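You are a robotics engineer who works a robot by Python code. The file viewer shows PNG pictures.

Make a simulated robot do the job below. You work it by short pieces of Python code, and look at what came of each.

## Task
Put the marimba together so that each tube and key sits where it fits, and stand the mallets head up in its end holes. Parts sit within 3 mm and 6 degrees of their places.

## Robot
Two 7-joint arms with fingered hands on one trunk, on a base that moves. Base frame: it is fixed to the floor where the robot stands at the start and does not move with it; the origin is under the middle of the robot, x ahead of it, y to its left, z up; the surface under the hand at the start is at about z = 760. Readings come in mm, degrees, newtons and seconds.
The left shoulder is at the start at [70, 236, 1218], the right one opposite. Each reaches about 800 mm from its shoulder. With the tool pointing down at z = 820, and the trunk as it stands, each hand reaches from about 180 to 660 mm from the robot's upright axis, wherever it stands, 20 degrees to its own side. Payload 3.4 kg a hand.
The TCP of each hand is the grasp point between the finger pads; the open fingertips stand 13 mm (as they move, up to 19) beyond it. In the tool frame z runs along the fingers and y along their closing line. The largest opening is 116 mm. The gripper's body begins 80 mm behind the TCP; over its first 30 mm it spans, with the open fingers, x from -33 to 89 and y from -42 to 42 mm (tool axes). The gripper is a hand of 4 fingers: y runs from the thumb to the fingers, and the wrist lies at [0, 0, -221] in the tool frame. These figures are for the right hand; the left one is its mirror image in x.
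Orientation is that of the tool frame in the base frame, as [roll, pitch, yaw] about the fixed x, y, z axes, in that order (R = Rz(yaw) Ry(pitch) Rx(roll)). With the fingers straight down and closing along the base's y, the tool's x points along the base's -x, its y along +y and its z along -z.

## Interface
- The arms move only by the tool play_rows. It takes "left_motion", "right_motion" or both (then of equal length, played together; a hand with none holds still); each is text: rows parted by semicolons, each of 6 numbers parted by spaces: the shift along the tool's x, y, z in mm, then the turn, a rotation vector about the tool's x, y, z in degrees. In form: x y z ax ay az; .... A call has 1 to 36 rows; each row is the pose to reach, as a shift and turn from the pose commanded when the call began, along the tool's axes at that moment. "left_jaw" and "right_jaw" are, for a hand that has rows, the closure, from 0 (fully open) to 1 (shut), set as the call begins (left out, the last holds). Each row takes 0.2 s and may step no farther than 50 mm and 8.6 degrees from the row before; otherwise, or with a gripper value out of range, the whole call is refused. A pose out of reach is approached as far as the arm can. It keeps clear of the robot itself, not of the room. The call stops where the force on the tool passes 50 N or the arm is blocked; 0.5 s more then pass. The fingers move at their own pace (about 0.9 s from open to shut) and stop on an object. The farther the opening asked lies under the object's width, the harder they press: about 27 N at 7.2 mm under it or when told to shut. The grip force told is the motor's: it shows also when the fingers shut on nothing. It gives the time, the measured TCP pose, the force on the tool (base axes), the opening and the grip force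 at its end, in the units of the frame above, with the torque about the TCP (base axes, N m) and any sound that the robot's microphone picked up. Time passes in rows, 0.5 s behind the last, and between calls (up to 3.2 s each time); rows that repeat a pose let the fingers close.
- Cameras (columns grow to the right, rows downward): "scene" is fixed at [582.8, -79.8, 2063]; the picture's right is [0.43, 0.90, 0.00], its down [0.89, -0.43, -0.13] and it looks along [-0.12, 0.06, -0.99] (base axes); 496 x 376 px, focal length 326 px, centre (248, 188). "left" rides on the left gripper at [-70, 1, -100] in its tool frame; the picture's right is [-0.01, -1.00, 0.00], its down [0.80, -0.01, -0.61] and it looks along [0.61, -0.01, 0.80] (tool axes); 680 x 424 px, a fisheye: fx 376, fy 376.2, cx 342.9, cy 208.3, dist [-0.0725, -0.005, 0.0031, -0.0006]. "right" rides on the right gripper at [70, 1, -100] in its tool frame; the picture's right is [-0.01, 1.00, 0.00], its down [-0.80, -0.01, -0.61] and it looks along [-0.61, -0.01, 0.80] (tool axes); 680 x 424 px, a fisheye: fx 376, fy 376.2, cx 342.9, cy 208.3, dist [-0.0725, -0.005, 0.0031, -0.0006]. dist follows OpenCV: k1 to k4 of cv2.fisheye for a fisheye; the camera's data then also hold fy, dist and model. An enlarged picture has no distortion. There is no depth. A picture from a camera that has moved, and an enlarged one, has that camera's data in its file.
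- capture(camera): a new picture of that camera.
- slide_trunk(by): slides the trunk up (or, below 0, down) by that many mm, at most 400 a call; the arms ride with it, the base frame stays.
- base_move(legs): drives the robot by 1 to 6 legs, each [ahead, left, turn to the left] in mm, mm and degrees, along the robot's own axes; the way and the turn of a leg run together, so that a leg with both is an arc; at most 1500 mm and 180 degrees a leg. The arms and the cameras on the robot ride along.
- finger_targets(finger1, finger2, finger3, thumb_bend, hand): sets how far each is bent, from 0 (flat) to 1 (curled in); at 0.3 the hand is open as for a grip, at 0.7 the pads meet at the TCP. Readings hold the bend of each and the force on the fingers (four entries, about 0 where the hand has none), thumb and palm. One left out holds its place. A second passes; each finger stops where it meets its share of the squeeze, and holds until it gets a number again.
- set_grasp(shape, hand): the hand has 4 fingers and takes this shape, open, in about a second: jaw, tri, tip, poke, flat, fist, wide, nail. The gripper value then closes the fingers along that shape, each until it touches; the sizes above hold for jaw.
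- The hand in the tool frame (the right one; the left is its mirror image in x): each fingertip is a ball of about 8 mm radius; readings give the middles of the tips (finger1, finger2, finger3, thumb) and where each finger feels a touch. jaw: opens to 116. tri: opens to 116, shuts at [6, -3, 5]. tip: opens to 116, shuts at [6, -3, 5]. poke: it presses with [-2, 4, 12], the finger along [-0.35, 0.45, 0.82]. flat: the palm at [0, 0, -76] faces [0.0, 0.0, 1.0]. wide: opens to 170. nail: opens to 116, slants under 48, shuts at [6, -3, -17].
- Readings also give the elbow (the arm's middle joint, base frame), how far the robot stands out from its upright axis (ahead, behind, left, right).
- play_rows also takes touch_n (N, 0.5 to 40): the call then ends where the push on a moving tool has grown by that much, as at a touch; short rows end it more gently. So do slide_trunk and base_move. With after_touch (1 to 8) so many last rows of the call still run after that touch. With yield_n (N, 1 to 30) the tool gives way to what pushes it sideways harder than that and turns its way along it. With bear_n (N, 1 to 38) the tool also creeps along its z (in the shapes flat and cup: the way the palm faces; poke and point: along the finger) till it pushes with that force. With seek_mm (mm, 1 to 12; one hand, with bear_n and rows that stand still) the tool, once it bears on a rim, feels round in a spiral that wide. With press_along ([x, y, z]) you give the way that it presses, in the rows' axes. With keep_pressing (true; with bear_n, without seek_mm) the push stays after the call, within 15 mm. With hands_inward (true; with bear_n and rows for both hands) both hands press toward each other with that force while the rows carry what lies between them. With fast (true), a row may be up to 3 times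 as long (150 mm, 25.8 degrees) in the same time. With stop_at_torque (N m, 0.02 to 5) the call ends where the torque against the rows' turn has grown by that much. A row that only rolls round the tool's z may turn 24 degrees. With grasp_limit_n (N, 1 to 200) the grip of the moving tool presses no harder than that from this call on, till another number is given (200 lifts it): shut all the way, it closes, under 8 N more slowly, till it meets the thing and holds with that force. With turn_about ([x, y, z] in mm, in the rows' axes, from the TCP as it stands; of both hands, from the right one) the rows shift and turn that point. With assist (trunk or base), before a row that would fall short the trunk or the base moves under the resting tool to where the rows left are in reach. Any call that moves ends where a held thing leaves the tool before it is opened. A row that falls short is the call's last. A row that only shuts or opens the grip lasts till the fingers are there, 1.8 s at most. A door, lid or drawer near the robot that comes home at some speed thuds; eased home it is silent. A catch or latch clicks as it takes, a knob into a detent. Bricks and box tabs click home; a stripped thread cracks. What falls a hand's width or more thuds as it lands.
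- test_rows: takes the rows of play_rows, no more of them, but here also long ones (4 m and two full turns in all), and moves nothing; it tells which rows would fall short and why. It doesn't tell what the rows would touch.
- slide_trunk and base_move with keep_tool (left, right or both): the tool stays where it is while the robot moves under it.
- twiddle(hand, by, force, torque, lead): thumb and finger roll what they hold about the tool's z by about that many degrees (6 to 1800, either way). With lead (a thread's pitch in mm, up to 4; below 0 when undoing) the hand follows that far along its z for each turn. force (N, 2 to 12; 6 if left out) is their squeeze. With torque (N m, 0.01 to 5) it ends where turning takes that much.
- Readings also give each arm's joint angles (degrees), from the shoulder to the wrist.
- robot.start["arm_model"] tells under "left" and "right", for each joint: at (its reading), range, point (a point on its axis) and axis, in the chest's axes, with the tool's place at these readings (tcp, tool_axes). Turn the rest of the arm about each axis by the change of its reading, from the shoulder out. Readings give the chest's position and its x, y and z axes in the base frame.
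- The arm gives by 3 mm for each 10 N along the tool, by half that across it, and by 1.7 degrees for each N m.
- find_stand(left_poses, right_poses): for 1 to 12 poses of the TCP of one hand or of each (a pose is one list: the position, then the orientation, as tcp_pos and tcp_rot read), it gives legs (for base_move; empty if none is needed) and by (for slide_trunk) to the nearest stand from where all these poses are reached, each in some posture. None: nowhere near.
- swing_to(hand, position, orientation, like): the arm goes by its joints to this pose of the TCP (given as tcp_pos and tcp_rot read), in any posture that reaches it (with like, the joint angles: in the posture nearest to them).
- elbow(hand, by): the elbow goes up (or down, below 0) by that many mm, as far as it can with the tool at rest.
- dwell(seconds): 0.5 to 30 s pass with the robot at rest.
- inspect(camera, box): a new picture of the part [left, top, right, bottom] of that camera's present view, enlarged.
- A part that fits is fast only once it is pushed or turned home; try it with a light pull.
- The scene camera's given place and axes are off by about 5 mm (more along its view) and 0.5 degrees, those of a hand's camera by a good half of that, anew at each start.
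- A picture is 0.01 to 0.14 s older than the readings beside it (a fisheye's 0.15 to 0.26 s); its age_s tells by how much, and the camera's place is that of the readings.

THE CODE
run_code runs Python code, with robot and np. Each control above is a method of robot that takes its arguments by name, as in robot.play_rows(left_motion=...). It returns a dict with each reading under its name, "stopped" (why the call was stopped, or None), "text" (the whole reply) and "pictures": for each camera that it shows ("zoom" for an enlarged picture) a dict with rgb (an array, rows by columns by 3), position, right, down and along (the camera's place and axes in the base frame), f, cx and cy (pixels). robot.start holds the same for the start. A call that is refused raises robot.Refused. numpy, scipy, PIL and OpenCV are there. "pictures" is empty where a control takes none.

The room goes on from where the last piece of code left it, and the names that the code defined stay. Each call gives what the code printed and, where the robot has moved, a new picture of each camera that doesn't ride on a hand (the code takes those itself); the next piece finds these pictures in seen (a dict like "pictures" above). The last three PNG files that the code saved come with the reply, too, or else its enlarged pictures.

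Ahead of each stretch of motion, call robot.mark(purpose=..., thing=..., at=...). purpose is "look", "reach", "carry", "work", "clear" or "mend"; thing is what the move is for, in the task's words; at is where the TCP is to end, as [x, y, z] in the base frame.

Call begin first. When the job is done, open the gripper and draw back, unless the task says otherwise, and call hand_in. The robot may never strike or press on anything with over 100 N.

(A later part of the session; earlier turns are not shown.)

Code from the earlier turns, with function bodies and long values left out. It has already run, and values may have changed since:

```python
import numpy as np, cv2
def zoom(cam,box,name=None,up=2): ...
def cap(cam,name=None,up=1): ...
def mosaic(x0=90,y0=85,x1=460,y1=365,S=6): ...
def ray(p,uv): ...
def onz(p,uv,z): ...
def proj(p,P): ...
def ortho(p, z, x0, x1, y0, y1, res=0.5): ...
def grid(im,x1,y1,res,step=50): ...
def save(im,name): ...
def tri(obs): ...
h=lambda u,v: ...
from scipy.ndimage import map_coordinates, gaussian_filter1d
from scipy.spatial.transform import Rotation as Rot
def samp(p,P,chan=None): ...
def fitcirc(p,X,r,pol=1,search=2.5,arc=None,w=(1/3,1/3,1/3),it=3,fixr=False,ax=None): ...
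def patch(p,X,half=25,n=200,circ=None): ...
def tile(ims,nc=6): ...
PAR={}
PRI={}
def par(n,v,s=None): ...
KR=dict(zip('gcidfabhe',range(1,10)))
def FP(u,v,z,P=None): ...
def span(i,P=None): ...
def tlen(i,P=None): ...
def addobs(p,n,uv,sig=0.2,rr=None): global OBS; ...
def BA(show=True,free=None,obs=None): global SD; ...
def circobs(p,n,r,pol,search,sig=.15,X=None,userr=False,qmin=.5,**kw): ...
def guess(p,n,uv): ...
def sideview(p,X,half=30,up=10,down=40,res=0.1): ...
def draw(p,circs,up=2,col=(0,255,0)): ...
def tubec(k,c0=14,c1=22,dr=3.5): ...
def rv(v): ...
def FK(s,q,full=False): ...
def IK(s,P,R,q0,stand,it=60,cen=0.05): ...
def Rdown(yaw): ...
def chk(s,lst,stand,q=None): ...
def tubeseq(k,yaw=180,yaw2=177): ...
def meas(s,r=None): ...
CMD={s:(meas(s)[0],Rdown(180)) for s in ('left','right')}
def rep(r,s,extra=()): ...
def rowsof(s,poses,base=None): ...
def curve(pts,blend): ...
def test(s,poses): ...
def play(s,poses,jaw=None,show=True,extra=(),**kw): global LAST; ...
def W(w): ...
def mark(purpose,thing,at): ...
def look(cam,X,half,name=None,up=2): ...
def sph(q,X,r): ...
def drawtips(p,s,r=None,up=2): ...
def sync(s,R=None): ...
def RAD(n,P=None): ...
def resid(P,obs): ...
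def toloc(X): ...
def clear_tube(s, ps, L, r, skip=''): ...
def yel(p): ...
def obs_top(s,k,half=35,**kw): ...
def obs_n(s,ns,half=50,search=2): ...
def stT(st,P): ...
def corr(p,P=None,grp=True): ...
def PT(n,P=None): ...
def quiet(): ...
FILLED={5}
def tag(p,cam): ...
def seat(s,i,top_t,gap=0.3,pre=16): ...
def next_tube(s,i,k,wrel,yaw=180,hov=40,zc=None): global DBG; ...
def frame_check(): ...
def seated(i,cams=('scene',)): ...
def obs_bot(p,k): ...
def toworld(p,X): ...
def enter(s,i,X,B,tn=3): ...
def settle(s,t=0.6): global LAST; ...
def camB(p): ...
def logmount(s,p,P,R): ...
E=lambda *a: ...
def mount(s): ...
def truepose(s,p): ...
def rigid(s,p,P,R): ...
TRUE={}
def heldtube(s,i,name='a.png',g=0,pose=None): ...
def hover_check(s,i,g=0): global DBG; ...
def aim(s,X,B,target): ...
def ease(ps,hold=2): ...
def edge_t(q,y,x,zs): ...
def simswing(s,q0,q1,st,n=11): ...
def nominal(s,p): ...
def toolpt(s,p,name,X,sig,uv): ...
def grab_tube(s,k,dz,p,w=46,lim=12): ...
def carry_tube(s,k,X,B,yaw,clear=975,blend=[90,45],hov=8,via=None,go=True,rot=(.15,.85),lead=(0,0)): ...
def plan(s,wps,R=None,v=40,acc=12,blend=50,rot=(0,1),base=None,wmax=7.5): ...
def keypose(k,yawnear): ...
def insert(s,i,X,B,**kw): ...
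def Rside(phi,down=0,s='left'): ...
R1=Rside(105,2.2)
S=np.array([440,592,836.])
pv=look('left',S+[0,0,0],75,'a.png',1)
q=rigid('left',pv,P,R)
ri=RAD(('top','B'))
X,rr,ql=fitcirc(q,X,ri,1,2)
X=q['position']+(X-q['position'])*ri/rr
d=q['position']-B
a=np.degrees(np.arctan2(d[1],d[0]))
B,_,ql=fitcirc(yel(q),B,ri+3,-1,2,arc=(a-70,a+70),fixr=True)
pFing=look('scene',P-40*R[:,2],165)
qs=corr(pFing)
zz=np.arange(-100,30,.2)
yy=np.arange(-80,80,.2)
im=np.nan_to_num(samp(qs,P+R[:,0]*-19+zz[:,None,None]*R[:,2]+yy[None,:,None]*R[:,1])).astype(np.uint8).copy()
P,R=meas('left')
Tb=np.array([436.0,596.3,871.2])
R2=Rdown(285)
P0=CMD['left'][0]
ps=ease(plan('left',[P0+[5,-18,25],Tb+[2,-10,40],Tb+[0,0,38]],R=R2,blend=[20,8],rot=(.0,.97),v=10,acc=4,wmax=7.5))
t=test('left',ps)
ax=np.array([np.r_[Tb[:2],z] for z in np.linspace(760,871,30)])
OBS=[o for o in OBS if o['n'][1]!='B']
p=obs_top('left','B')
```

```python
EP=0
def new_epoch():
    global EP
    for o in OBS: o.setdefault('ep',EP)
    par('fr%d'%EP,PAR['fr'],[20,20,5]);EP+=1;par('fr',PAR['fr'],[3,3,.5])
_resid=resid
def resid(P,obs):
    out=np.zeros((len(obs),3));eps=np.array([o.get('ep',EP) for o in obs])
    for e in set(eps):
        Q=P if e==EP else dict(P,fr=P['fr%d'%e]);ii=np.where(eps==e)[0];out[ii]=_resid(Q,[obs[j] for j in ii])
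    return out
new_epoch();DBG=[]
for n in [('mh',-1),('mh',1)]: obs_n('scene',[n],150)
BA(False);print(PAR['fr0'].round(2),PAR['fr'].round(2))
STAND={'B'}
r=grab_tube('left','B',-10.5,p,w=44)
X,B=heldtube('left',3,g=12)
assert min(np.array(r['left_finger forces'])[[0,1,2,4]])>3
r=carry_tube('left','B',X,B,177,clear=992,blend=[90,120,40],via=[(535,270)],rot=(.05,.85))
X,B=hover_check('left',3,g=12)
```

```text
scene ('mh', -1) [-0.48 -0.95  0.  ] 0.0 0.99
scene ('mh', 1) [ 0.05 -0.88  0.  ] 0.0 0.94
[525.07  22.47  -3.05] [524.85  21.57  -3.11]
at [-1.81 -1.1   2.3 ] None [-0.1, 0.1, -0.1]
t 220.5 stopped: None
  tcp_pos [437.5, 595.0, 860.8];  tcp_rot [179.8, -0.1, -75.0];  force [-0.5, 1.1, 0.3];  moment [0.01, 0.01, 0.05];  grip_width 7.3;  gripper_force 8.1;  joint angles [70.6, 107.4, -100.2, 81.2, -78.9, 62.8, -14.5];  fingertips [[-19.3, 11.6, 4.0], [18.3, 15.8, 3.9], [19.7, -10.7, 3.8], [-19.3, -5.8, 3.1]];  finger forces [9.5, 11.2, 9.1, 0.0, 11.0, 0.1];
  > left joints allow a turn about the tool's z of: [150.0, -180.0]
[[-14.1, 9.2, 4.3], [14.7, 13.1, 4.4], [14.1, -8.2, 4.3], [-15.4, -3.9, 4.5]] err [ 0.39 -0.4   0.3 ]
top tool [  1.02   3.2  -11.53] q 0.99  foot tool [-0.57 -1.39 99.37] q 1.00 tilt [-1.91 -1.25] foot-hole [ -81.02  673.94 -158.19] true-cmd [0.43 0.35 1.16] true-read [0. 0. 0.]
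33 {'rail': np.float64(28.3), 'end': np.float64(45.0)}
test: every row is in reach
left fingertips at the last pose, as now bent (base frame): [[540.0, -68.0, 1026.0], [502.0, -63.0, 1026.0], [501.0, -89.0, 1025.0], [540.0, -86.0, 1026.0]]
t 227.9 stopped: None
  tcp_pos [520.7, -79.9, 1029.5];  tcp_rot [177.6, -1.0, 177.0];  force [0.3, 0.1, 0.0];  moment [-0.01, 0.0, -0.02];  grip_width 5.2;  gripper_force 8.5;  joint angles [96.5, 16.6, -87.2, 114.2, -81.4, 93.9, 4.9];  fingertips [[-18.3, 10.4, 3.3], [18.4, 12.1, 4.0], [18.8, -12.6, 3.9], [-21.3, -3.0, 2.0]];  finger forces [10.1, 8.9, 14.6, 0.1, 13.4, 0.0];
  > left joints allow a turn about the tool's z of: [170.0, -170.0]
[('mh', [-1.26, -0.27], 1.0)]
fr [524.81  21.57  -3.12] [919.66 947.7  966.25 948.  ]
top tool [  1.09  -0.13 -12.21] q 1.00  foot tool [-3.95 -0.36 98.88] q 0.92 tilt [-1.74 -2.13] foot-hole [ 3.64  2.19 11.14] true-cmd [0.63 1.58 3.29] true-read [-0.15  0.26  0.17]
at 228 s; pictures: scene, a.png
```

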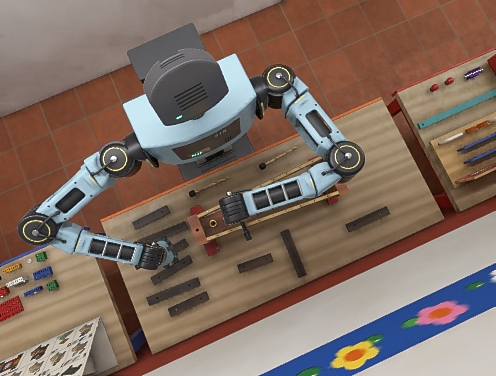

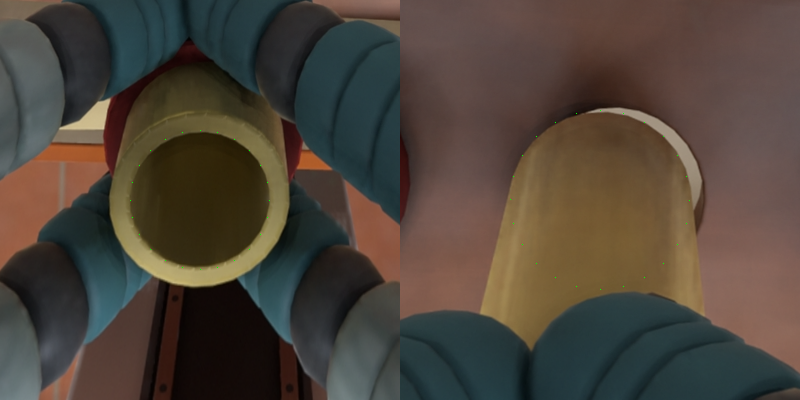

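```python
DBG=[]
p3=look('left',PT(('hole',3)),35)
print(circobs(p3,('hole',3),RAD(('hole',3)),-1,1.2,arc=(-62,-5),fixr=True,sig=.25))
def pinobs(p,i,sg,add=True,sig=.2,show=True):
    q=corr(p);X=PT(('pin',i,sg));t=np.arange(-3,3.01,.05);G=X+t[:,None,None]*np.array([1,0,0])+t[None,:,None]*np.array([0,1,0])
    c=samp(q,G)
    if np.isnan(c).any(): return None
    b=c[...,2]-c[...,0]*.5;b=np.clip(b-(np.percentile(b,70)+.45*(b.max()-np.percentile(b,70))),0,None)>0
    if b.sum()<20: return None
    ys,xs=np.nonzero(b);(cx,cy),rad=cv2.minEnclosingCircle(np.c_[xs,ys].astype(np.float32));Y=X+[t[0]+cy*.05,t[0]+cx*.05,0]
    DBG.append(patch(q,Y,6,150,[rad*.05,2]))
    ok=.5<rad*.05<1.9
    if add and ok: addobs(p,('pin',i,sg),proj(q,Y),sig)
    return (Y-X)[:2].round(2).tolist(),round(rad*.05,2)
pp=look('left',PT(('pin',3,1)),110)
for i in (1,2,3,4,5): print(i,pinobs(pp,i,1,add=False))
save(tile(DBG,6),'b.png')
```

```text
(array([0.13378855, 0.69432795, 0.        ]), np.float64(14.200784084709113), np.float64(1.0))
1 ([-0.08, 0.0], 1.11)
2 ([-0.1, 0.34], 1.06)
3 ([-0.17, 0.64], 1.06)
4 ([-0.25, 0.95], 1.25)
5 ([-0.27, 1.18], 1.28)
at 228 s; pictures: b.png
```

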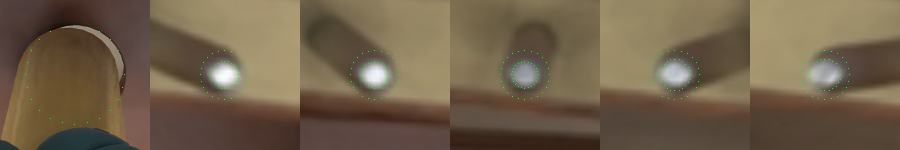

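```python
for i in (1,2,3,4,5): pinobs(pp,i,1,sig=.15)
BA(False);print(PAR['fr'].round(2),PAR['fz'].round(2))
X,B=heldtube('left',3,g=12,pose=truepose('left',pp))
dz=insert('left',3,X,B,gap=4.6,pre=20)
look('left',PT(('hole',3)),70,'a.png',1);
```

```text
[524.8   21.59  -3.12] [919.71 947.75 966.4  948.  ]
top tool [  1.09  -0.13 -12.2 ] q 1.00  foot tool [-3.95 -0.39 98.77] q 0.92 tilt [-1.67 -2.09] foot-hole [ 3.61  1.65 10.51] true-cmd [0.7  1.14 2.6 ] true-read [-0.08 -0.18 -0.52]
t 230.2 stopped: None
  tcp_pos [519.2, -78.5, 1006.8];  tcp_rot [-179.9, -2.3, 177.0];  force [-0.5, 0.2, -0.7];  moment [0.01, 0.0, -0.01];  grip_width 5.2;  gripper_force 8.5;  joint angles [93.2, 18.9, -88.9, 115.9, -84.1, 90.2, 3.9];  finger forces [10.1, 9.0, 14.6, 0.1, 13.3, 0.0];
  > left joints allow a turn about the tool's z of: [170.0, -170.0]
cmd-meas [-0.01 -0.77 -3.85]
depth 11.8
pre [ 0.44  0.28 20.33] [0.5, -0.2, 0.7] None
t 233.2 stopped: None
  tcp_pos [520.0, -77.9, 933.2];  tcp_rot [180.0, -2.5, 176.9];  force [0.5, 0.1, -0.3];  moment [-0.04, -0.03, 0.01];  grip_width 5.1;  gripper_force 7.9;  joint angles [86.9, 18.4, -96.7, 114.7, -93.6, 84.1, 3.5];  finger forces [10.3, 9.0, 14.8, 0.0, 13.4, 0.1];
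  > left joints allow a turn about the tool's z of: [170.0, -170.0]
from goal [ 0.09  0.25 -0.87]
collar gap 3.73
at 233 s; pictures: scene, a.png
```

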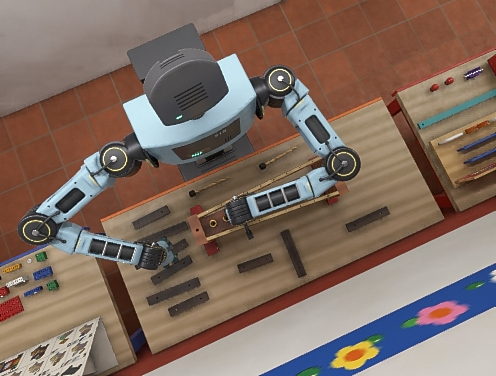

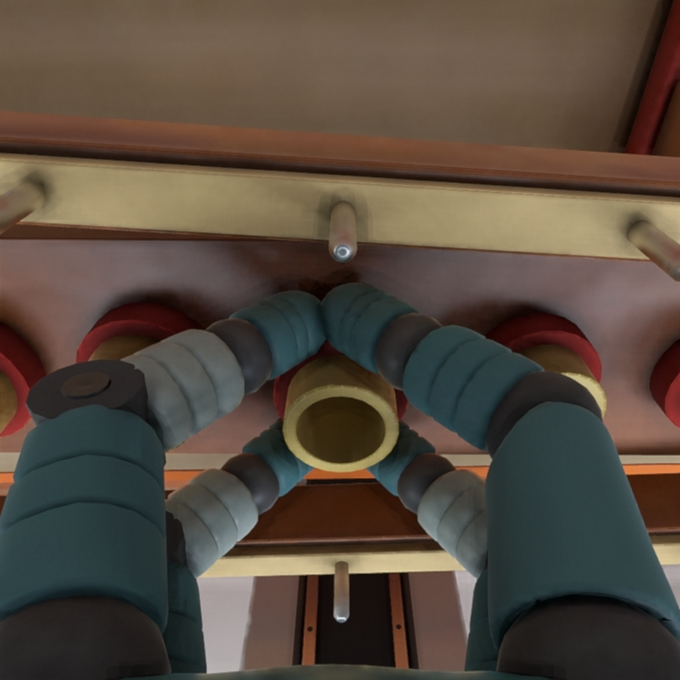

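```python
mark('clear','tube 3',CMD['left'][0]+[0,0,50]);r=play('left',[CMD['left']],jaw=W(18),extra=('finger forces',));FILLED.add(3)
K,a=keypose('a',270);P0=CMD['left'][0]
ps=ease(plan('left',[np.r_[P0[:2],1005],[640,200,1005],np.r_[K[:2],960],np.r_[K[:2],900]],R=Rdown(a),blend=[35,110,30],rot=(.15,.92),wmax=8));print(len(ps));t=test('left',ps)
assert 'every row is in reach' in t['text']
mark('reach','key 6',K+[0,0,14]);r=play('left',ps)
frame_check()
for i in range(1,10): seated(i)
zoom('scene',[185,140,355,260],'a.png');
pk=look('right',PT(('kh','f',1)),60,'b.png')
```

```text
t 234.6 stopped: None
  tcp_pos [520.0, -77.9, 933.1];  tcp_rot [-179.9, -2.5, 176.9];  force [-0.1, -0.3, 1.2];  moment [-0.01, 0.02, 0.01];  grip_width 16.8;  gripper_force 0.1;  joint angles [86.9, 18.4, -96.7, 114.8, -93.7, 84.0, 3.5];  finger forces [4.6, 3.4, 4.4, 0.0, 3.5, 0.1];
  > left joints allow a turn about the tool's z of: [170.0, -170.0]
23
test: every row is in reach
left fingertips at the last pose, as now bent (base frame): [[743.0, 387.0, 898.0], [743.0, 349.0, 898.0], [767.0, 348.0, 898.0], [770.0, 386.0, 897.0]]
t 240.1 stopped: None
  tcp_pos [752.9, 366.8, 901.6];  tcp_rot [-179.9, -0.2, -91.8];  force [0.6, 0.2, 0.4];  moment [0.0, 0.01, 0.01];  grip_width 17.0;  gripper_force 0.0;  joint angles [80.0, 53.1, -90.4, 58.7, -90.7, 79.6, 3.7];
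  > left joints allow a turn about the tool's z of: [170.0, -170.0]
frame [([0.01, -0.04], np.float64(0.99)), ([-0.11, -0.02], np.float64(1.0))]
seated 1 scene [-0.38 -0.53] -0.09 0.93
seated 2 scene [-0.21 -0.08] -0.07 0.96
seated 3 scene [-0.09  0.35] -0.01 0.98
seated 4 scene [0.57 0.13] -0.03 0.83
seated 5 scene [-0.76  0.28] -0.01 0.92
seated 6 scene [-0.9  -0.52] 0.02 0.98
seated 7 scene [-0.38 -0.44] -0.02 0.92
seated 8 scene [-0.69 -0.14] 0.0 0.99
seated 9 scene [ 0.54 -0.45] -0.02 0.93
at 240 s; pictures: scene, a.png, b.png
```

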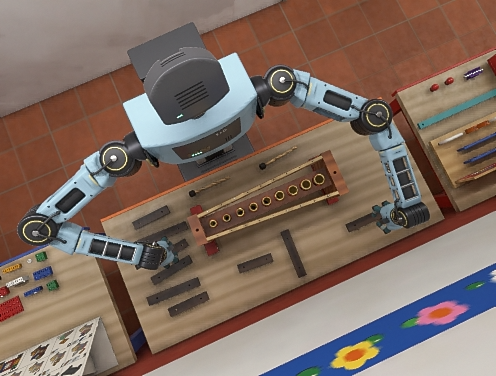

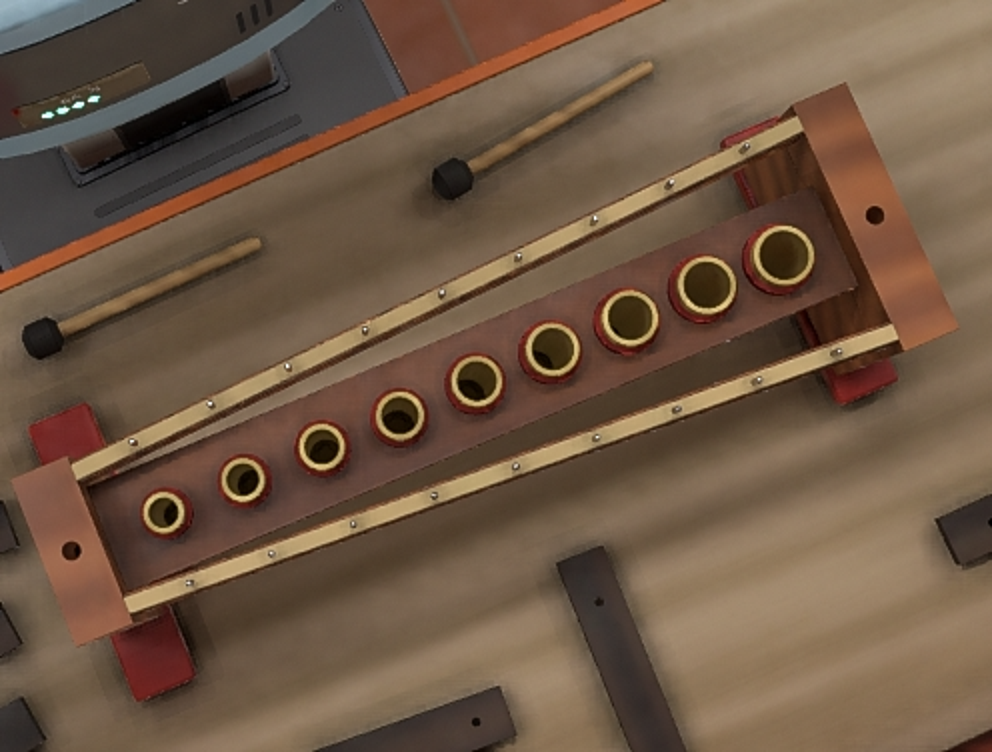

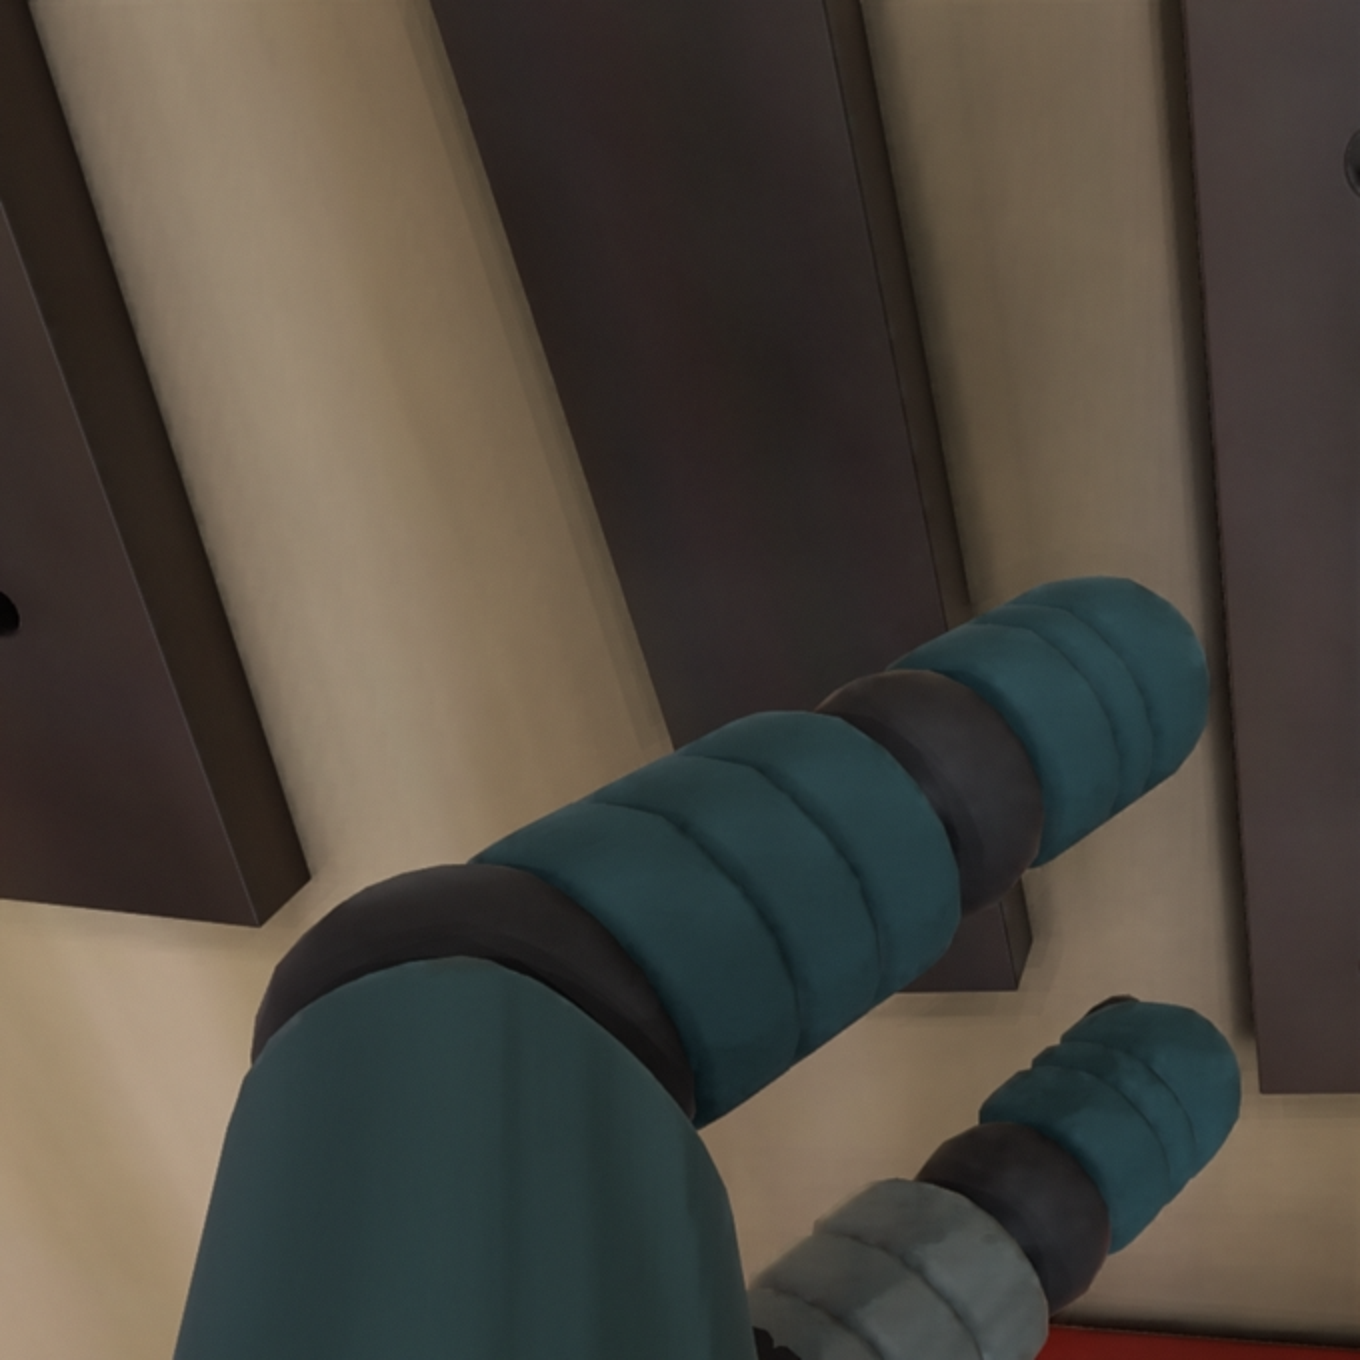

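```python
DBG=[];logmount('right',pk,*meas('right'))
p=obs_n('right',[('kh','g',1),('kh','g',-1)],60)
obs_n('right',[('kh','e',1)],25);obs_n('right',[('kh','h',1)],25);obs_n('right',[('kh','d',1)],25);obs_n('right',[('kh','i',1),('kh','i',-1)],60)
pa_=obs_n('left',[('kh','a',1),('kh','a',-1)],80);logmount('left',pa_,*meas('left'))
BA()
q=corr(pk);zk=PAR['zt'][0]+PAR['kt'][0];A=onz(q,h(260,925),zk)[0];d=ray(q,h(310,878))[0]
t=np.linalg.lstsq(d[:2,None],(A-q['position'])[:2],rcond=None)[0][0];print('top z',zk,'bottom',q['position']+t*d,A)
K,a=keypose('g',270);q=corr(p);ex=np.array([np.cos(np.radians(a)),np.sin(np.radians(a)),0]);ey=np.cross([0,0,1],ex)
for u in (-55,40):
    v=np.arange(-25,25,.05);c=samp(q,np.r_[K[:2],zk]+u*ex+v[:,None]*ey).mean(1);g=gaussian_filter1d(c,3,order=1);print('edges',v[np.nanargmin(g[:400])].round(2),v[600+np.nanargmax(g[600:])].round(2))
print(K,a,truepose('right',p)[0]-CMD['right'][0])
save(tile(DBG,6),'a.png');look('right',PT(('kh','g',-1)),12,'b.png',1);
```

```text
right ('kh', 'g', 1) [ 2.18 -0.62  0.  ] 0.07 1.0
right ('kh', 'g', -1) [ 2.37 -0.73  0.  ] 0.21 0.82
right ('kh', 'e', 1) [ 2.67 -0.72  0.  ] 0.01 1.0
right ('kh', 'h', 1) [ 2.12 -0.78  0.  ] 0.12 0.93
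right ('kh', 'd', 1) [ 2.98 -0.67  0.  ] -0.02 1.0
right ('kh', 'i', 1) [ 2.09 -0.72  0.  ] -0.14 0.98
right ('kh', 'i', -1) [ 2.15 -0.85  0.  ] 0.01 1.0
left ('kh', 'a', 1) [ 0.48 -0.1   0.  ] 0.09 0.93
left ('kh', 'a', -1) [ 0.16 -0.46  0.  ] 0.07 1.0
cam_scene [ 4.58  0.82 -5.78 -0.13 -0.17  0.02] +- [0.91 1.04 0.82 0.05 0.04 0.04]
cam_left [ 1.69  0.56 -5.8   0.11 -0.1   0.13] +- [0.2  0.52 0.65 0.08 0.05 0.05]
cam_right [-1.35  3.72  3.2  -0.25 -0.12  0.22] +- [0.21 0.54 0.68 0.08 0.07 0.06]
fr [525.26  21.6   -3.08] +- [0.29 0.24 0.04]
fz [919.64 947.69 966.36 948.  ] +- [ 0.75  0.75  0.76 10.  ]
fs [110.05   5.51 258.02] +- [0.07 0.02 0.08]
zt [761.6] +- [1.]
kt [10.07] +- [0.68]
tl [127.43   9.01] +- [0.72 0.05]
tr [11.92  0.74] +- [0.02 0.01]
hr [15.66  0.73] +- [0.03 0.01]
st0 [-0.02  0.17 -0.01] +- [0.24 0.23 0.03]
st1 [ 0. -0.  0.] +- [0.01 0.01 0.  ]
fr0 [525.5   22.5   -3.02] +- [0.26 0.21 0.03]
rms 0.39 n 189 bad []
top z 771.6716257053166 bottom [ 665.38812922 -337.1882759   760.45587719] [ 665.41578207 -337.22037976  771.67162571]
edges -17.0 19.7
edges -16.9 19.15
[ 529.77261662 -384.05098988  761.60127646] 274.44468946091024 [ 1.13010348  1.02442834 -0.63460803]
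at 240 s; pictures: a.png, b.png
```

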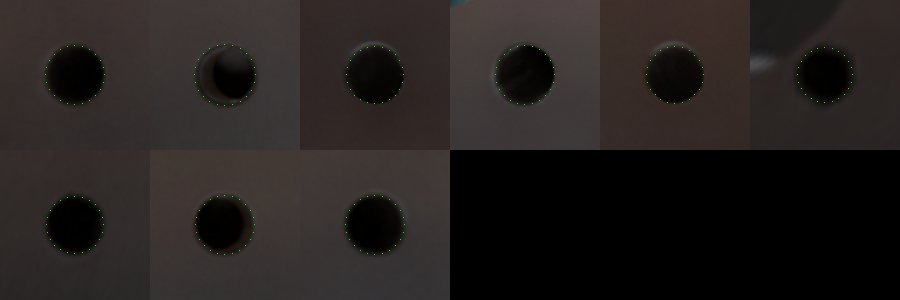

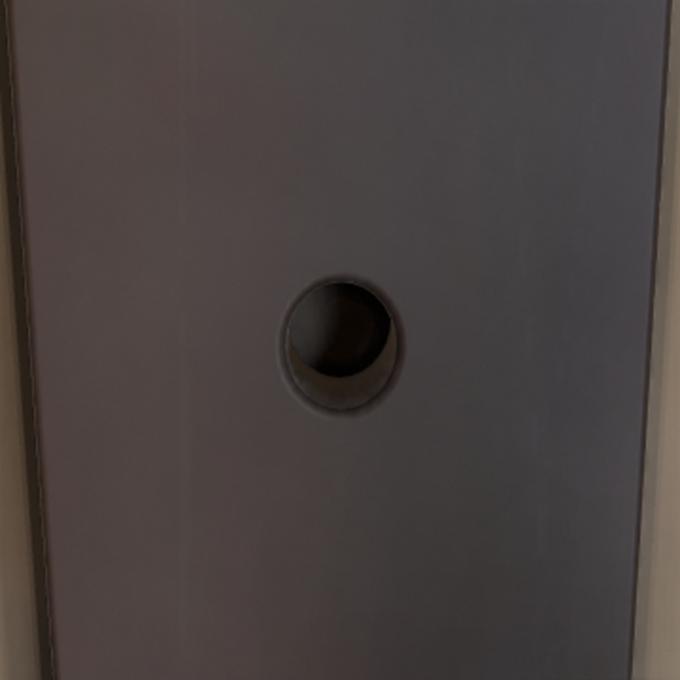

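```python
par('kt',[11.2],[.2]);PRI['tl']=(np.array([128.6,9]),np.array([1,.1]));BA(False);print(PAR['zt'],PAR['tl'])
K,a=keypose('g',270);off=CMD['right'][0]-truepose('right',p)[0];G=K+[0,0,13]
ps=plan('right',[G+off+[0,0,30],G+off+[0,0,5]],R=Rdown(a),v=18,acc=7,blend=15)
mark('reach','key 1',G);r=play('right',ps,jaw=W(50),show=False);print(meas('right')[0]-G,r['right_force'])
ps=[(G+off+[0,0,z],CMD['right'][1]) for z in (3,1.5,.5,-.5,-1.5,-2.5,-3.5)]
r=play('right',ps,touch_n=2.5,extra=('fingertips','finger forces'));print(r.get('right_touch'),meas('right')[0]-G)
look('right',K,70,'a.png',1);
```

```text
[760.53940644] [128.56523212   9.01047001]
[-0.07184628 -0.95039328  5.96059356] [-0.7, -0.2, 0.7]
t 243.8 stopped: stopped in row 7 (right hand): the force on the tool changed by as much as was asked; the commanded pose now lies on the row's line, as far along as the tool got
  tcp_pos [529.9, -384.6, 772.9];  tcp_rot [179.9, 0.1, -85.4];  force [-0.2, 0.6, 1.1];  moment [0.0, 0.02, 0.02];  grip_width 50.2;  gripper_force 0.1;  joint angles [71.8, 75.4, -113.5, 118.0, -116.8, 57.0, 47.1];  fingertips [[19.6, 32.4, 5.2], [-18.6, 32.9, 5.7], [-18.8, -33.0, 5.3], [19.0, -33.3, 3.8]];  finger forces [0.6, 0.1, 0.6, 0.0, 0.0, 0.0];
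  > right joints allow a turn about the tool's z of: [120.0, -220.0]
  > stopped in row 7 (right hand): the force on the tool changed by as much as was asked; the commanded pose now lies on the row's line, as far along as the tool got
[[18.6, 35.5, 13.6], None, [-18.0, -36.1, 13.2], None] [ 0.12815372 -0.55039328 -0.63940644]
at 244 s; pictures: scene, a.png
```

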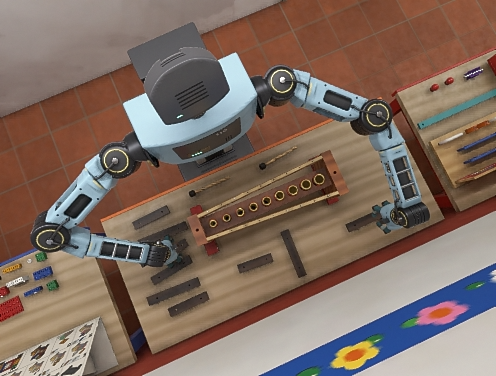

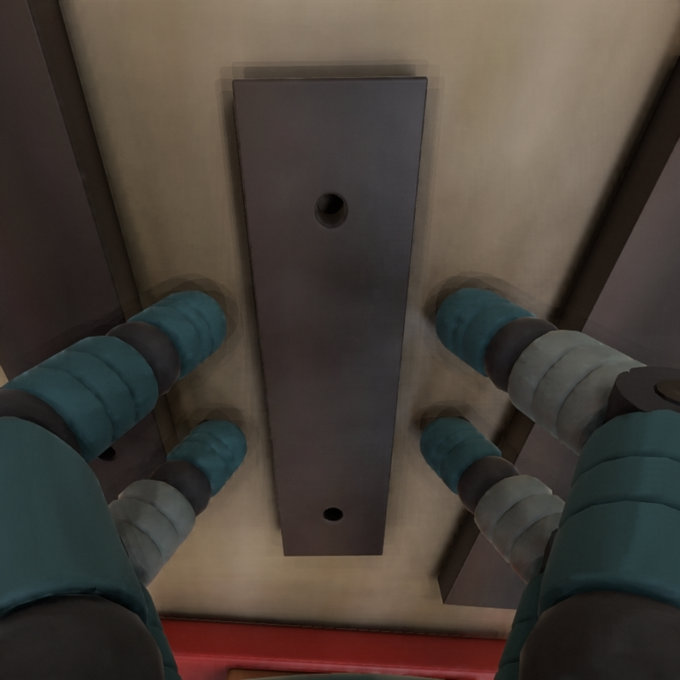

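```python
r=play('right',[(CMD['right'][0]+[0,0,.2],CMD['right'][1])]*6,jaw=1.0,grasp_limit_n=12,extra=('fingertips','finger forces'));print(r.get('right_touch'))
KW=None
def heldkey(s,i,pose=None,name='a.png',zk=1.8):
    # returns the two holes (top face) in the tool frame: camera side first
    P,R=pose or meas(s);TRUE[s]=(P,R);sg=1 if s=='right' else -1;sp=span(i);I=np.eye(3);O=np.zeros(3);out=[];ims=[];qs=[]
    pw=look(s,P+R@[0,0,zk],75);qw=rigid(s,pw,O,I)
    for e in (1,-1):
        X=np.array([sg*e*sp/2,0,zk]);q=rigid(s,look(s,P+R@X,22),O,I)
        aa=np.radians(np.arange(0,360,15));U=np.c_[np.cos(aa),np.sin(aa),0*aa];gx=np.arange(-7,7.1,.25);G=np.array([[x,y,0] for x in gx for y in gx])
        d=np.abs((samp(q,X+G[:,None,:]+U[None]*3.6)-samp(q,X+G[:,None,:]+U[None]*2.6))).mean(2)
        X=X+G[np.nan_to_num(np.sqrt(np.clip(d,0,25))).sum(1).argmax()]
        X,rr,ql=fitcirc(q,X,3.1,0,.5);out.append(X);qs.append(q);ims.append(patch(q,X,12,300,rr));print(' hole',X.round(2),'r %.2f q %.2f'%(rr,ql),end=';')
        assert ql>.45
    # width of the top face beside the near hole gives its depth
    q=qs[0];ax=(out[0]-out[1]);ax/=np.linalg.norm(ax);ey=np.array([-ax[1],ax[0],0]);ws=[]
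    for u in (-6,0,6):
        v=np.arange(-21,21,.04);c=samp(q,out[0]+u*ax+v[:,None]*ey);ws.append(c)
    c=np.nanmean(ws,0);g=np.nan_to_num(np.linalg.norm(gaussian_filter1d(c,3,axis=0,order=1),axis=1))
    e1=v[(v<-15.5)&(v>-19)][g[(v<-15.5)&(v>-19)].argmax()];e2=v[(v>15.5)&(v<19)][g[(v>15.5)&(v<19)].argmax()]
    c0=q['position'];w=e2-e1;N=out[0]
    if KW and abs(w/KW-1)<.03: N=c0+(N-c0)*KW/w
    d=(out[1]-c0)/np.linalg.norm(out[1]-c0);b=d@(c0-N);t=-b+np.sqrt(b*b-((c0-N)@(c0-N)-sp*sp));F=c0+t*d
    print('\n edges %.2f %.2f w %.2f'%(e1,e2,w),'near',N.round(2),'far',F.round(2),'pitch %.2f'%np.degrees((F[2]-N[2])/sp))
    save(np.hstack(ims+[cv2.resize(pw['rgb'],(300,300))]),name)
    return N,F
N,F=heldkey('right',1)
```

```text
t 245.3 stopped: None
  tcp_pos [528.9, -383.4, 773.8];  tcp_rot [179.9, 0.1, -85.4];  force [-0.4, 0.1, 2.1];  moment [0.01, 0.03, -0.02];  grip_width 30.2;  gripper_force 12.2;  joint angles [71.8, 75.3, -113.5, 118.0, -116.8, 57.1, 47.2];  fingertips [[19.1, 23.2, 4.0], [-18.6, 22.3, 4.5], [-19.2, -21.8, 4.2], [18.8, -20.5, 3.8]];  finger forces [13.0, 10.5, 9.8, 0.0, 11.5, 0.0];
  > right joints allow a turn about the tool's z of: [120.0, -220.0]
[[19.6, 19.3, 6.6], [-17.9, 17.3, 4.2], [-18.8, -16.8, 3.7], [19.1, -16.8, 3.6]]
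 hole [44.53  1.76  1.8 ] r 3.36 q 0.86; hole [-44.04  -0.27   1.8 ] r 3.13 q 0.94;
 edges -18.04 16.96 w 35.00 near [44.53  1.76  1.8 ] far [-43.45  -0.27   1.26] pitch -0.35
at 245 s; pictures: scene, a.png
```

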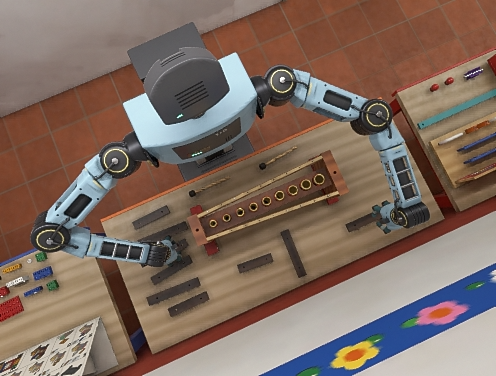

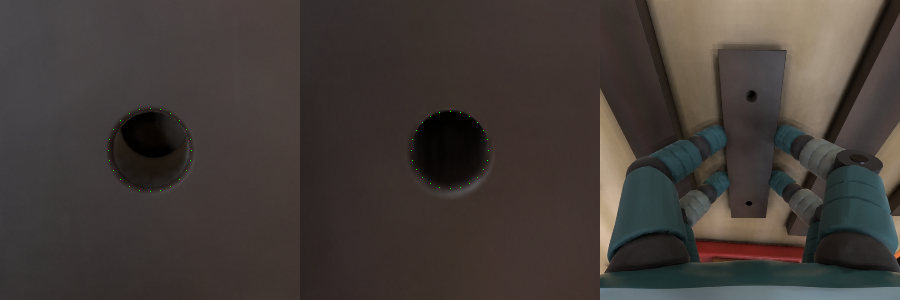

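```python
def key_goal(s,i,N,F,zb):
    # tool pose that puts the key level over its pins with its underside at height zb
    ax=(N-F)/np.linalg.norm(N-F);a=np.radians(PAR['fr'][2]);v=np.array([np.cos(a),np.sin(a),0])
    zt=np.array([0,0,1.]);zt=zt-ax*(zt@ax);zt/=np.linalg.norm(zt)
    A=np.array([ax,np.cross(zt,ax),zt]).T;dn=np.array([0,0,-1.]);Bm=np.array([v,np.cross(dn,v),dn]).T;R=Bm@A.T
    C=FP(50*(i-5),0,zb+11.2);return C-R@((N+F)/2),R
def keyclear(s,ps,i):
    half=(132+10*(i-1))/2+2;pts=[CMD[s]]+ps;worst=99
    for (P0,R0),(P1,R1) in zip(pts[:-7],pts[1:-6]):
        for f in (0,.33,.66):
            P=P0+(P1-P0)*f;C=np.array([P+R0@[x,y,13] for x in np.linspace(-half,half,15) for y in (-30,0,30)])
            u,v=toloc(C);hs=(110+u*.11)/2;hd=np.hypot(np.maximum(np.abs(u)-277,0),np.maximum(np.abs(v)-hs-12,0))
            worst=min(worst,np.hypot(hd,np.maximum(C[:,2]-966.4,0)).min())
    return worst
def carry_key(s,k,N,F,via=(),blend=None,rot=(.15,.85),zc=1003,first=None,go=True):
    i=KR[k];Pc,Rc=CMD[s];P1,R1=key_goal(s,i,N,F,PAR['fz'][2]+5.5);P1=P1+(Pc-TRUE[s][0])*.4
    wps=([Pc+[0,0,40],np.r_[first,zc]] if first is not None else [np.r_[Pc[:2],zc]])+[np.r_[v,zc] for v in via]+[np.r_[P1[:2],zc],P1]
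    bl=blend or ([30] if first is not None else [])+[60]+[100]*len(via)+[18]
    ps=[(Pc+[0,0,2],Rc)];ps+=ease(plan(s,wps,R=R1,blend=bl,rot=rot,acc=9,v=36,base=ps[0],wmax=8))
    cl=keyclear(s,ps,i);print(len(ps),'clear',round(cl,1));t=test(s,ps)
    if not go: return ps
    if 'every row is in reach' not in t['text'] or cl<10: raise Exception('not run')
    mark('carry','key %d'%i,key_goal(s,i,N,F,957)[0]);return play(s,ps,extra=('fingertips','finger forces'))
def key_check(s,i):
    global DBG
    DBG=[];got=[];pp=look(s,PT(('pin',i,1)),105);logmount(s,pp,*meas(s));PRI[pp['grp']]=(np.zeros(6),np.array([.9]*3+[.13]*3))
    for it in range(2):
        DBG=[];got=[]
        for j in range(max(1,i-2),min(9,i+2)+1):
            if j!=i: got.append((j,pinobs(pp,j,1,sig=.15)))
        if it==0:
            for sg in (-1,1):
                if abs(sg*258-50*(i-5))<170:
                    try: d,rr,ql=circobs(look(s,PT(('mh',sg)),25),('mh',sg),5.65,1,2,qmin=.75,sig=.1);got.append(('mh',d[:2].round(2).tolist(),round(float(ql),2)))
                    except Exception: pass
        print(got);BA(False)
    save(tile(DBG,4),'b.png')
    P,R=truepose(s,pp);N,F=heldkey(s,i,pose=(P,R))
    for X,sg in ((N,1),(F,-1)): print(' hole bottom - pin tip',(P+R@(X+[0,0,11.2])-PT(('pin',i,sg))).round(2))
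    print(' fr',PAR['fr'].round(2),'true-cmd',(P-CMD[s][0]).round(2),'true-read',(P-meas(s)[0]).round(2));return N,F
r=carry_key('right','g',N,F)
N,F=key_check('right',1)
look('right',PT(('hole',1))+[0,20,50],110,'c.png');
```

```text
25 clear 19.9
test: every row is in reach
right fingertips at the last pose, as now bent (base frame): [[532.0, -201.0, 981.0], [494.0, -199.0, 981.0], [495.0, -155.0, 981.0], [533.0, -157.0, 981.0]]
t 250.6 stopped: None
  tcp_pos [513.6, -175.9, 985.5];  tcp_rot [180.0, -0.5, -1.4];  force [0.1, -0.8, -0.4];  moment [-0.02, -0.01, 0.03];  grip_width 30.0;  gripper_force 12.3;  joint angles [94.5, 45.7, -94.8, 135.5, -89.5, 86.5, 1.1];  fingertips [[19.1, 23.2, 4.0], [-18.6, 22.3, 4.5], [-19.2, -21.8, 4.2], [18.8, -20.5, 3.8]];  finger forces [10.1, 10.4, 10.3, 0.0, 10.4, 0.0];
  > right joints allow a turn about the tool's z of: [170.0, -170.0]
[(2, ([-1.06, -0.37], 1.14)), (3, ([-1.25, -0.8], 1.42)), ('mh', [-1.78, 0.77], 0.33)]
[(2, ([0.08, 0.05], 1.16)), (3, ([-0.02, -0.05], 1.43))]
 hole [44.74  1.64  1.8 ] r 3.00 q 0.73; hole [-44.12  -0.29   1.8 ] r 3.20 q 0.98;
 edges -17.16 17.12 w 34.28 near [44.74  1.64  1.8 ] far [-43.25  -0.29   0.99] pitch -0.53
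 hole bottom - pin tip [-0.61  1.22  4.7 ]
 hole bottom - pin tip [-0.63  0.78  4.85]
 fr [525.15  21.59  -3.09] true-cmd [-1.47  1.38 -0.6 ] true-read [-0.67 -0.55 -1.73]
at 251 s; pictures: scene, b.png, a.png, c.png
```

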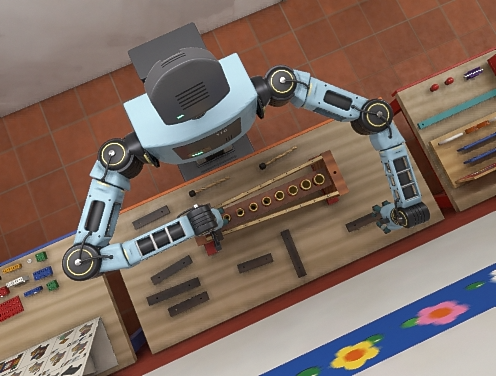

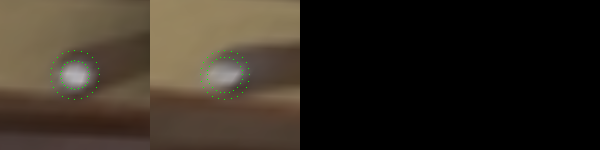

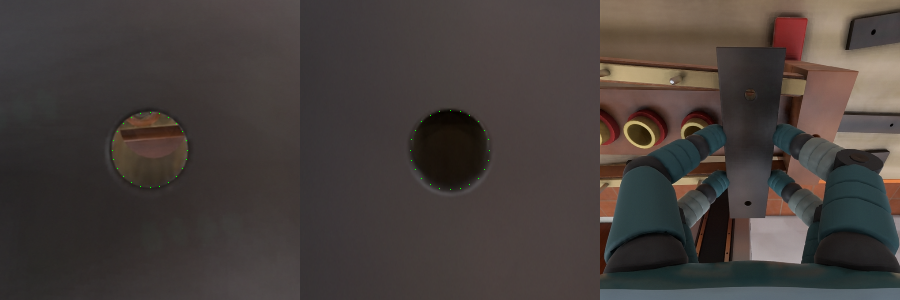

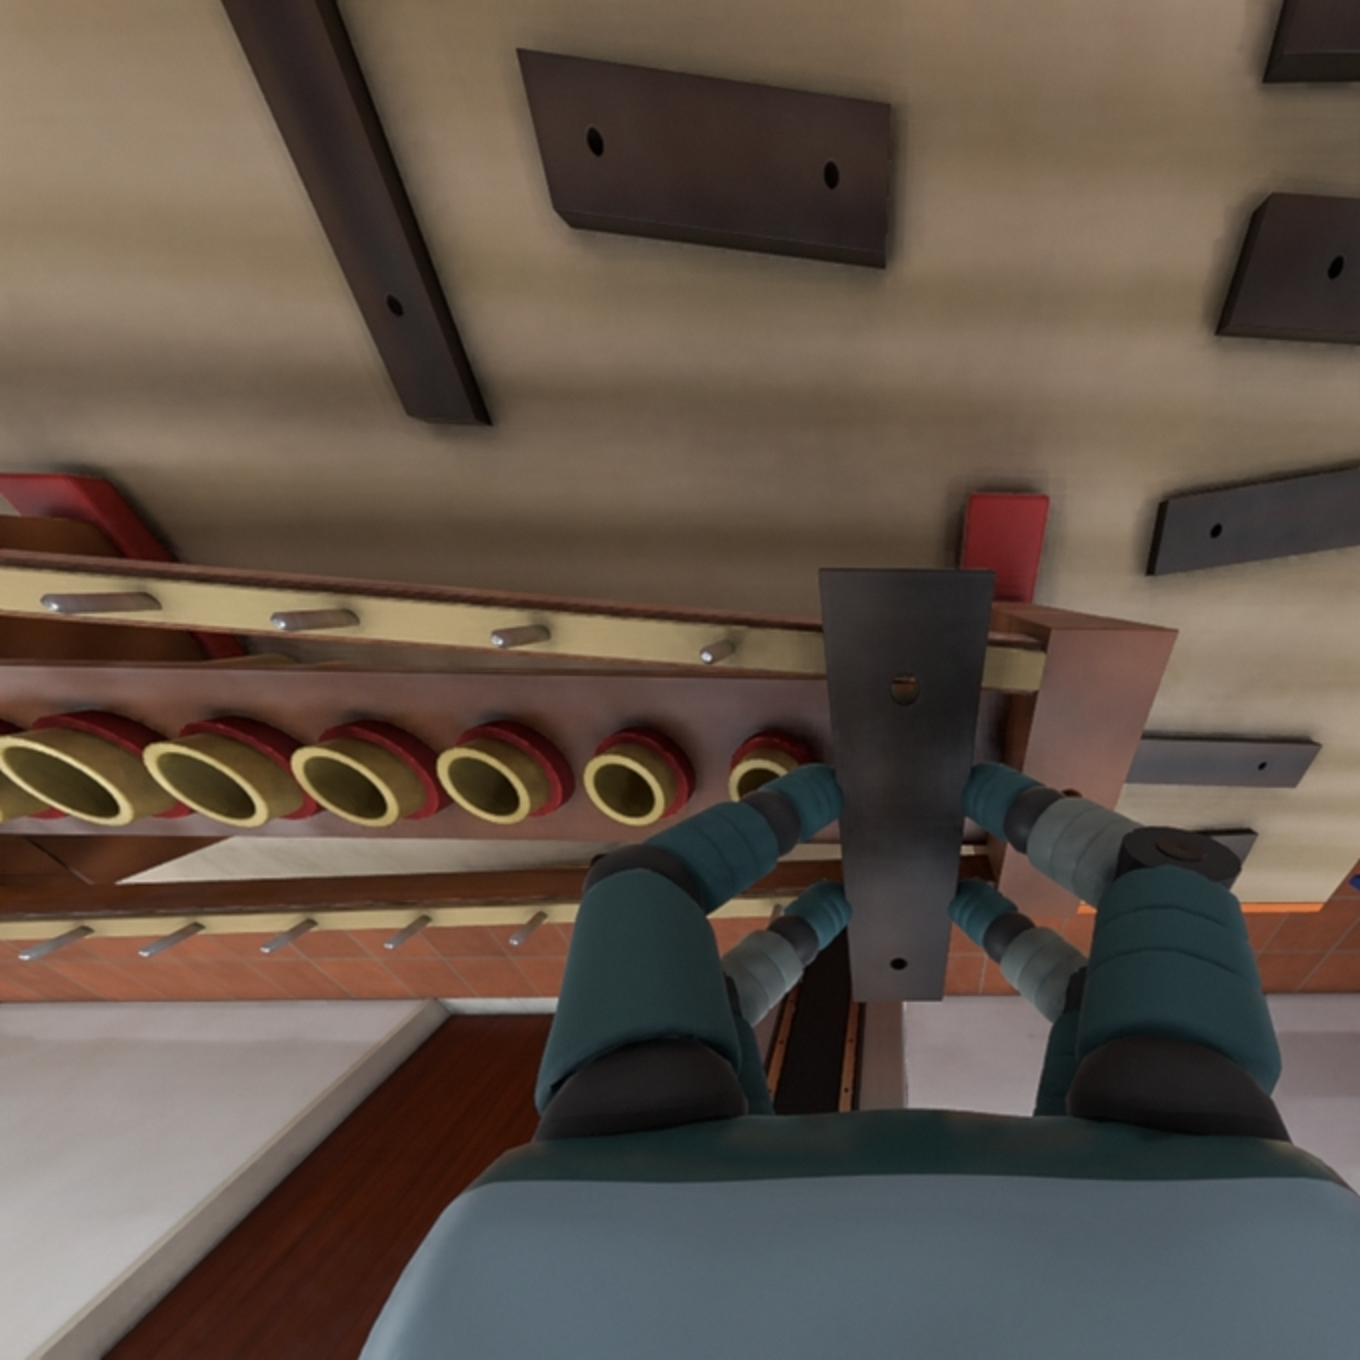

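```python
KW=34.3
def lower_key(s,i,N,F,zend,tn=3.5):
    P,R=TRUE[s];Pc,Rc=CMD[s];Pg,Rg=key_goal(s,i,N,F,PAR['fz'][2]);Pa=Pg+(Pc-P);Ra=Rg@R.T@Rc;h0=P[2]-Pg[2]
    print('shift',(Pa-Pc).round(2),'turn',np.degrees(Rot.from_matrix(Ra@Rc.T).as_rotvec()).round(2))
    zs=[max(h0-1,2.5),max(h0-2.5,1.5),0.3,-1.2,-3.2,-6];d=zend-PAR['fz'][2]
    zs+=list(np.arange(-9,d+1.5,-3.5))+[d]
    mark('carry','key %d'%i,Pg+[0,0,d]);r=play(s,[(Pa+[0,0,z],Ra) for z in zs],touch_n=tn,extra=('finger forces',))
    zb=meas(s)[0][2]-(Pg[2]-PAR['fz'][2]);print('underside at',zb.round(2));return zb
zb=lower_key('right',1,N,F,948)
look('right',PT(('pin',1,1)),40,'a.png',1);
```

```text
shift [ 0.71 -0.96 -4.78] turn [-0.16 -0.09 -0.29]
t 253.0 stopped: None
  tcp_pos [514.7, -178.5, 962.9];  tcp_rot [-179.9, -0.4, -1.8];  force [0.7, 0.4, 1.7];  moment [-0.04, 0.09, -0.03];  grip_width 30.0;  gripper_force 11.4;  joint angles [92.0, 45.7, -97.3, 135.1, -93.7, 84.8, 1.4];  finger forces [10.2, 10.9, 10.9, 0.1, 10.3, 0.1];
  > right joints allow a turn about the tool's z of: [170.0, -170.0]
underside at 950.31
at 253 s; pictures: scene, a.png
```

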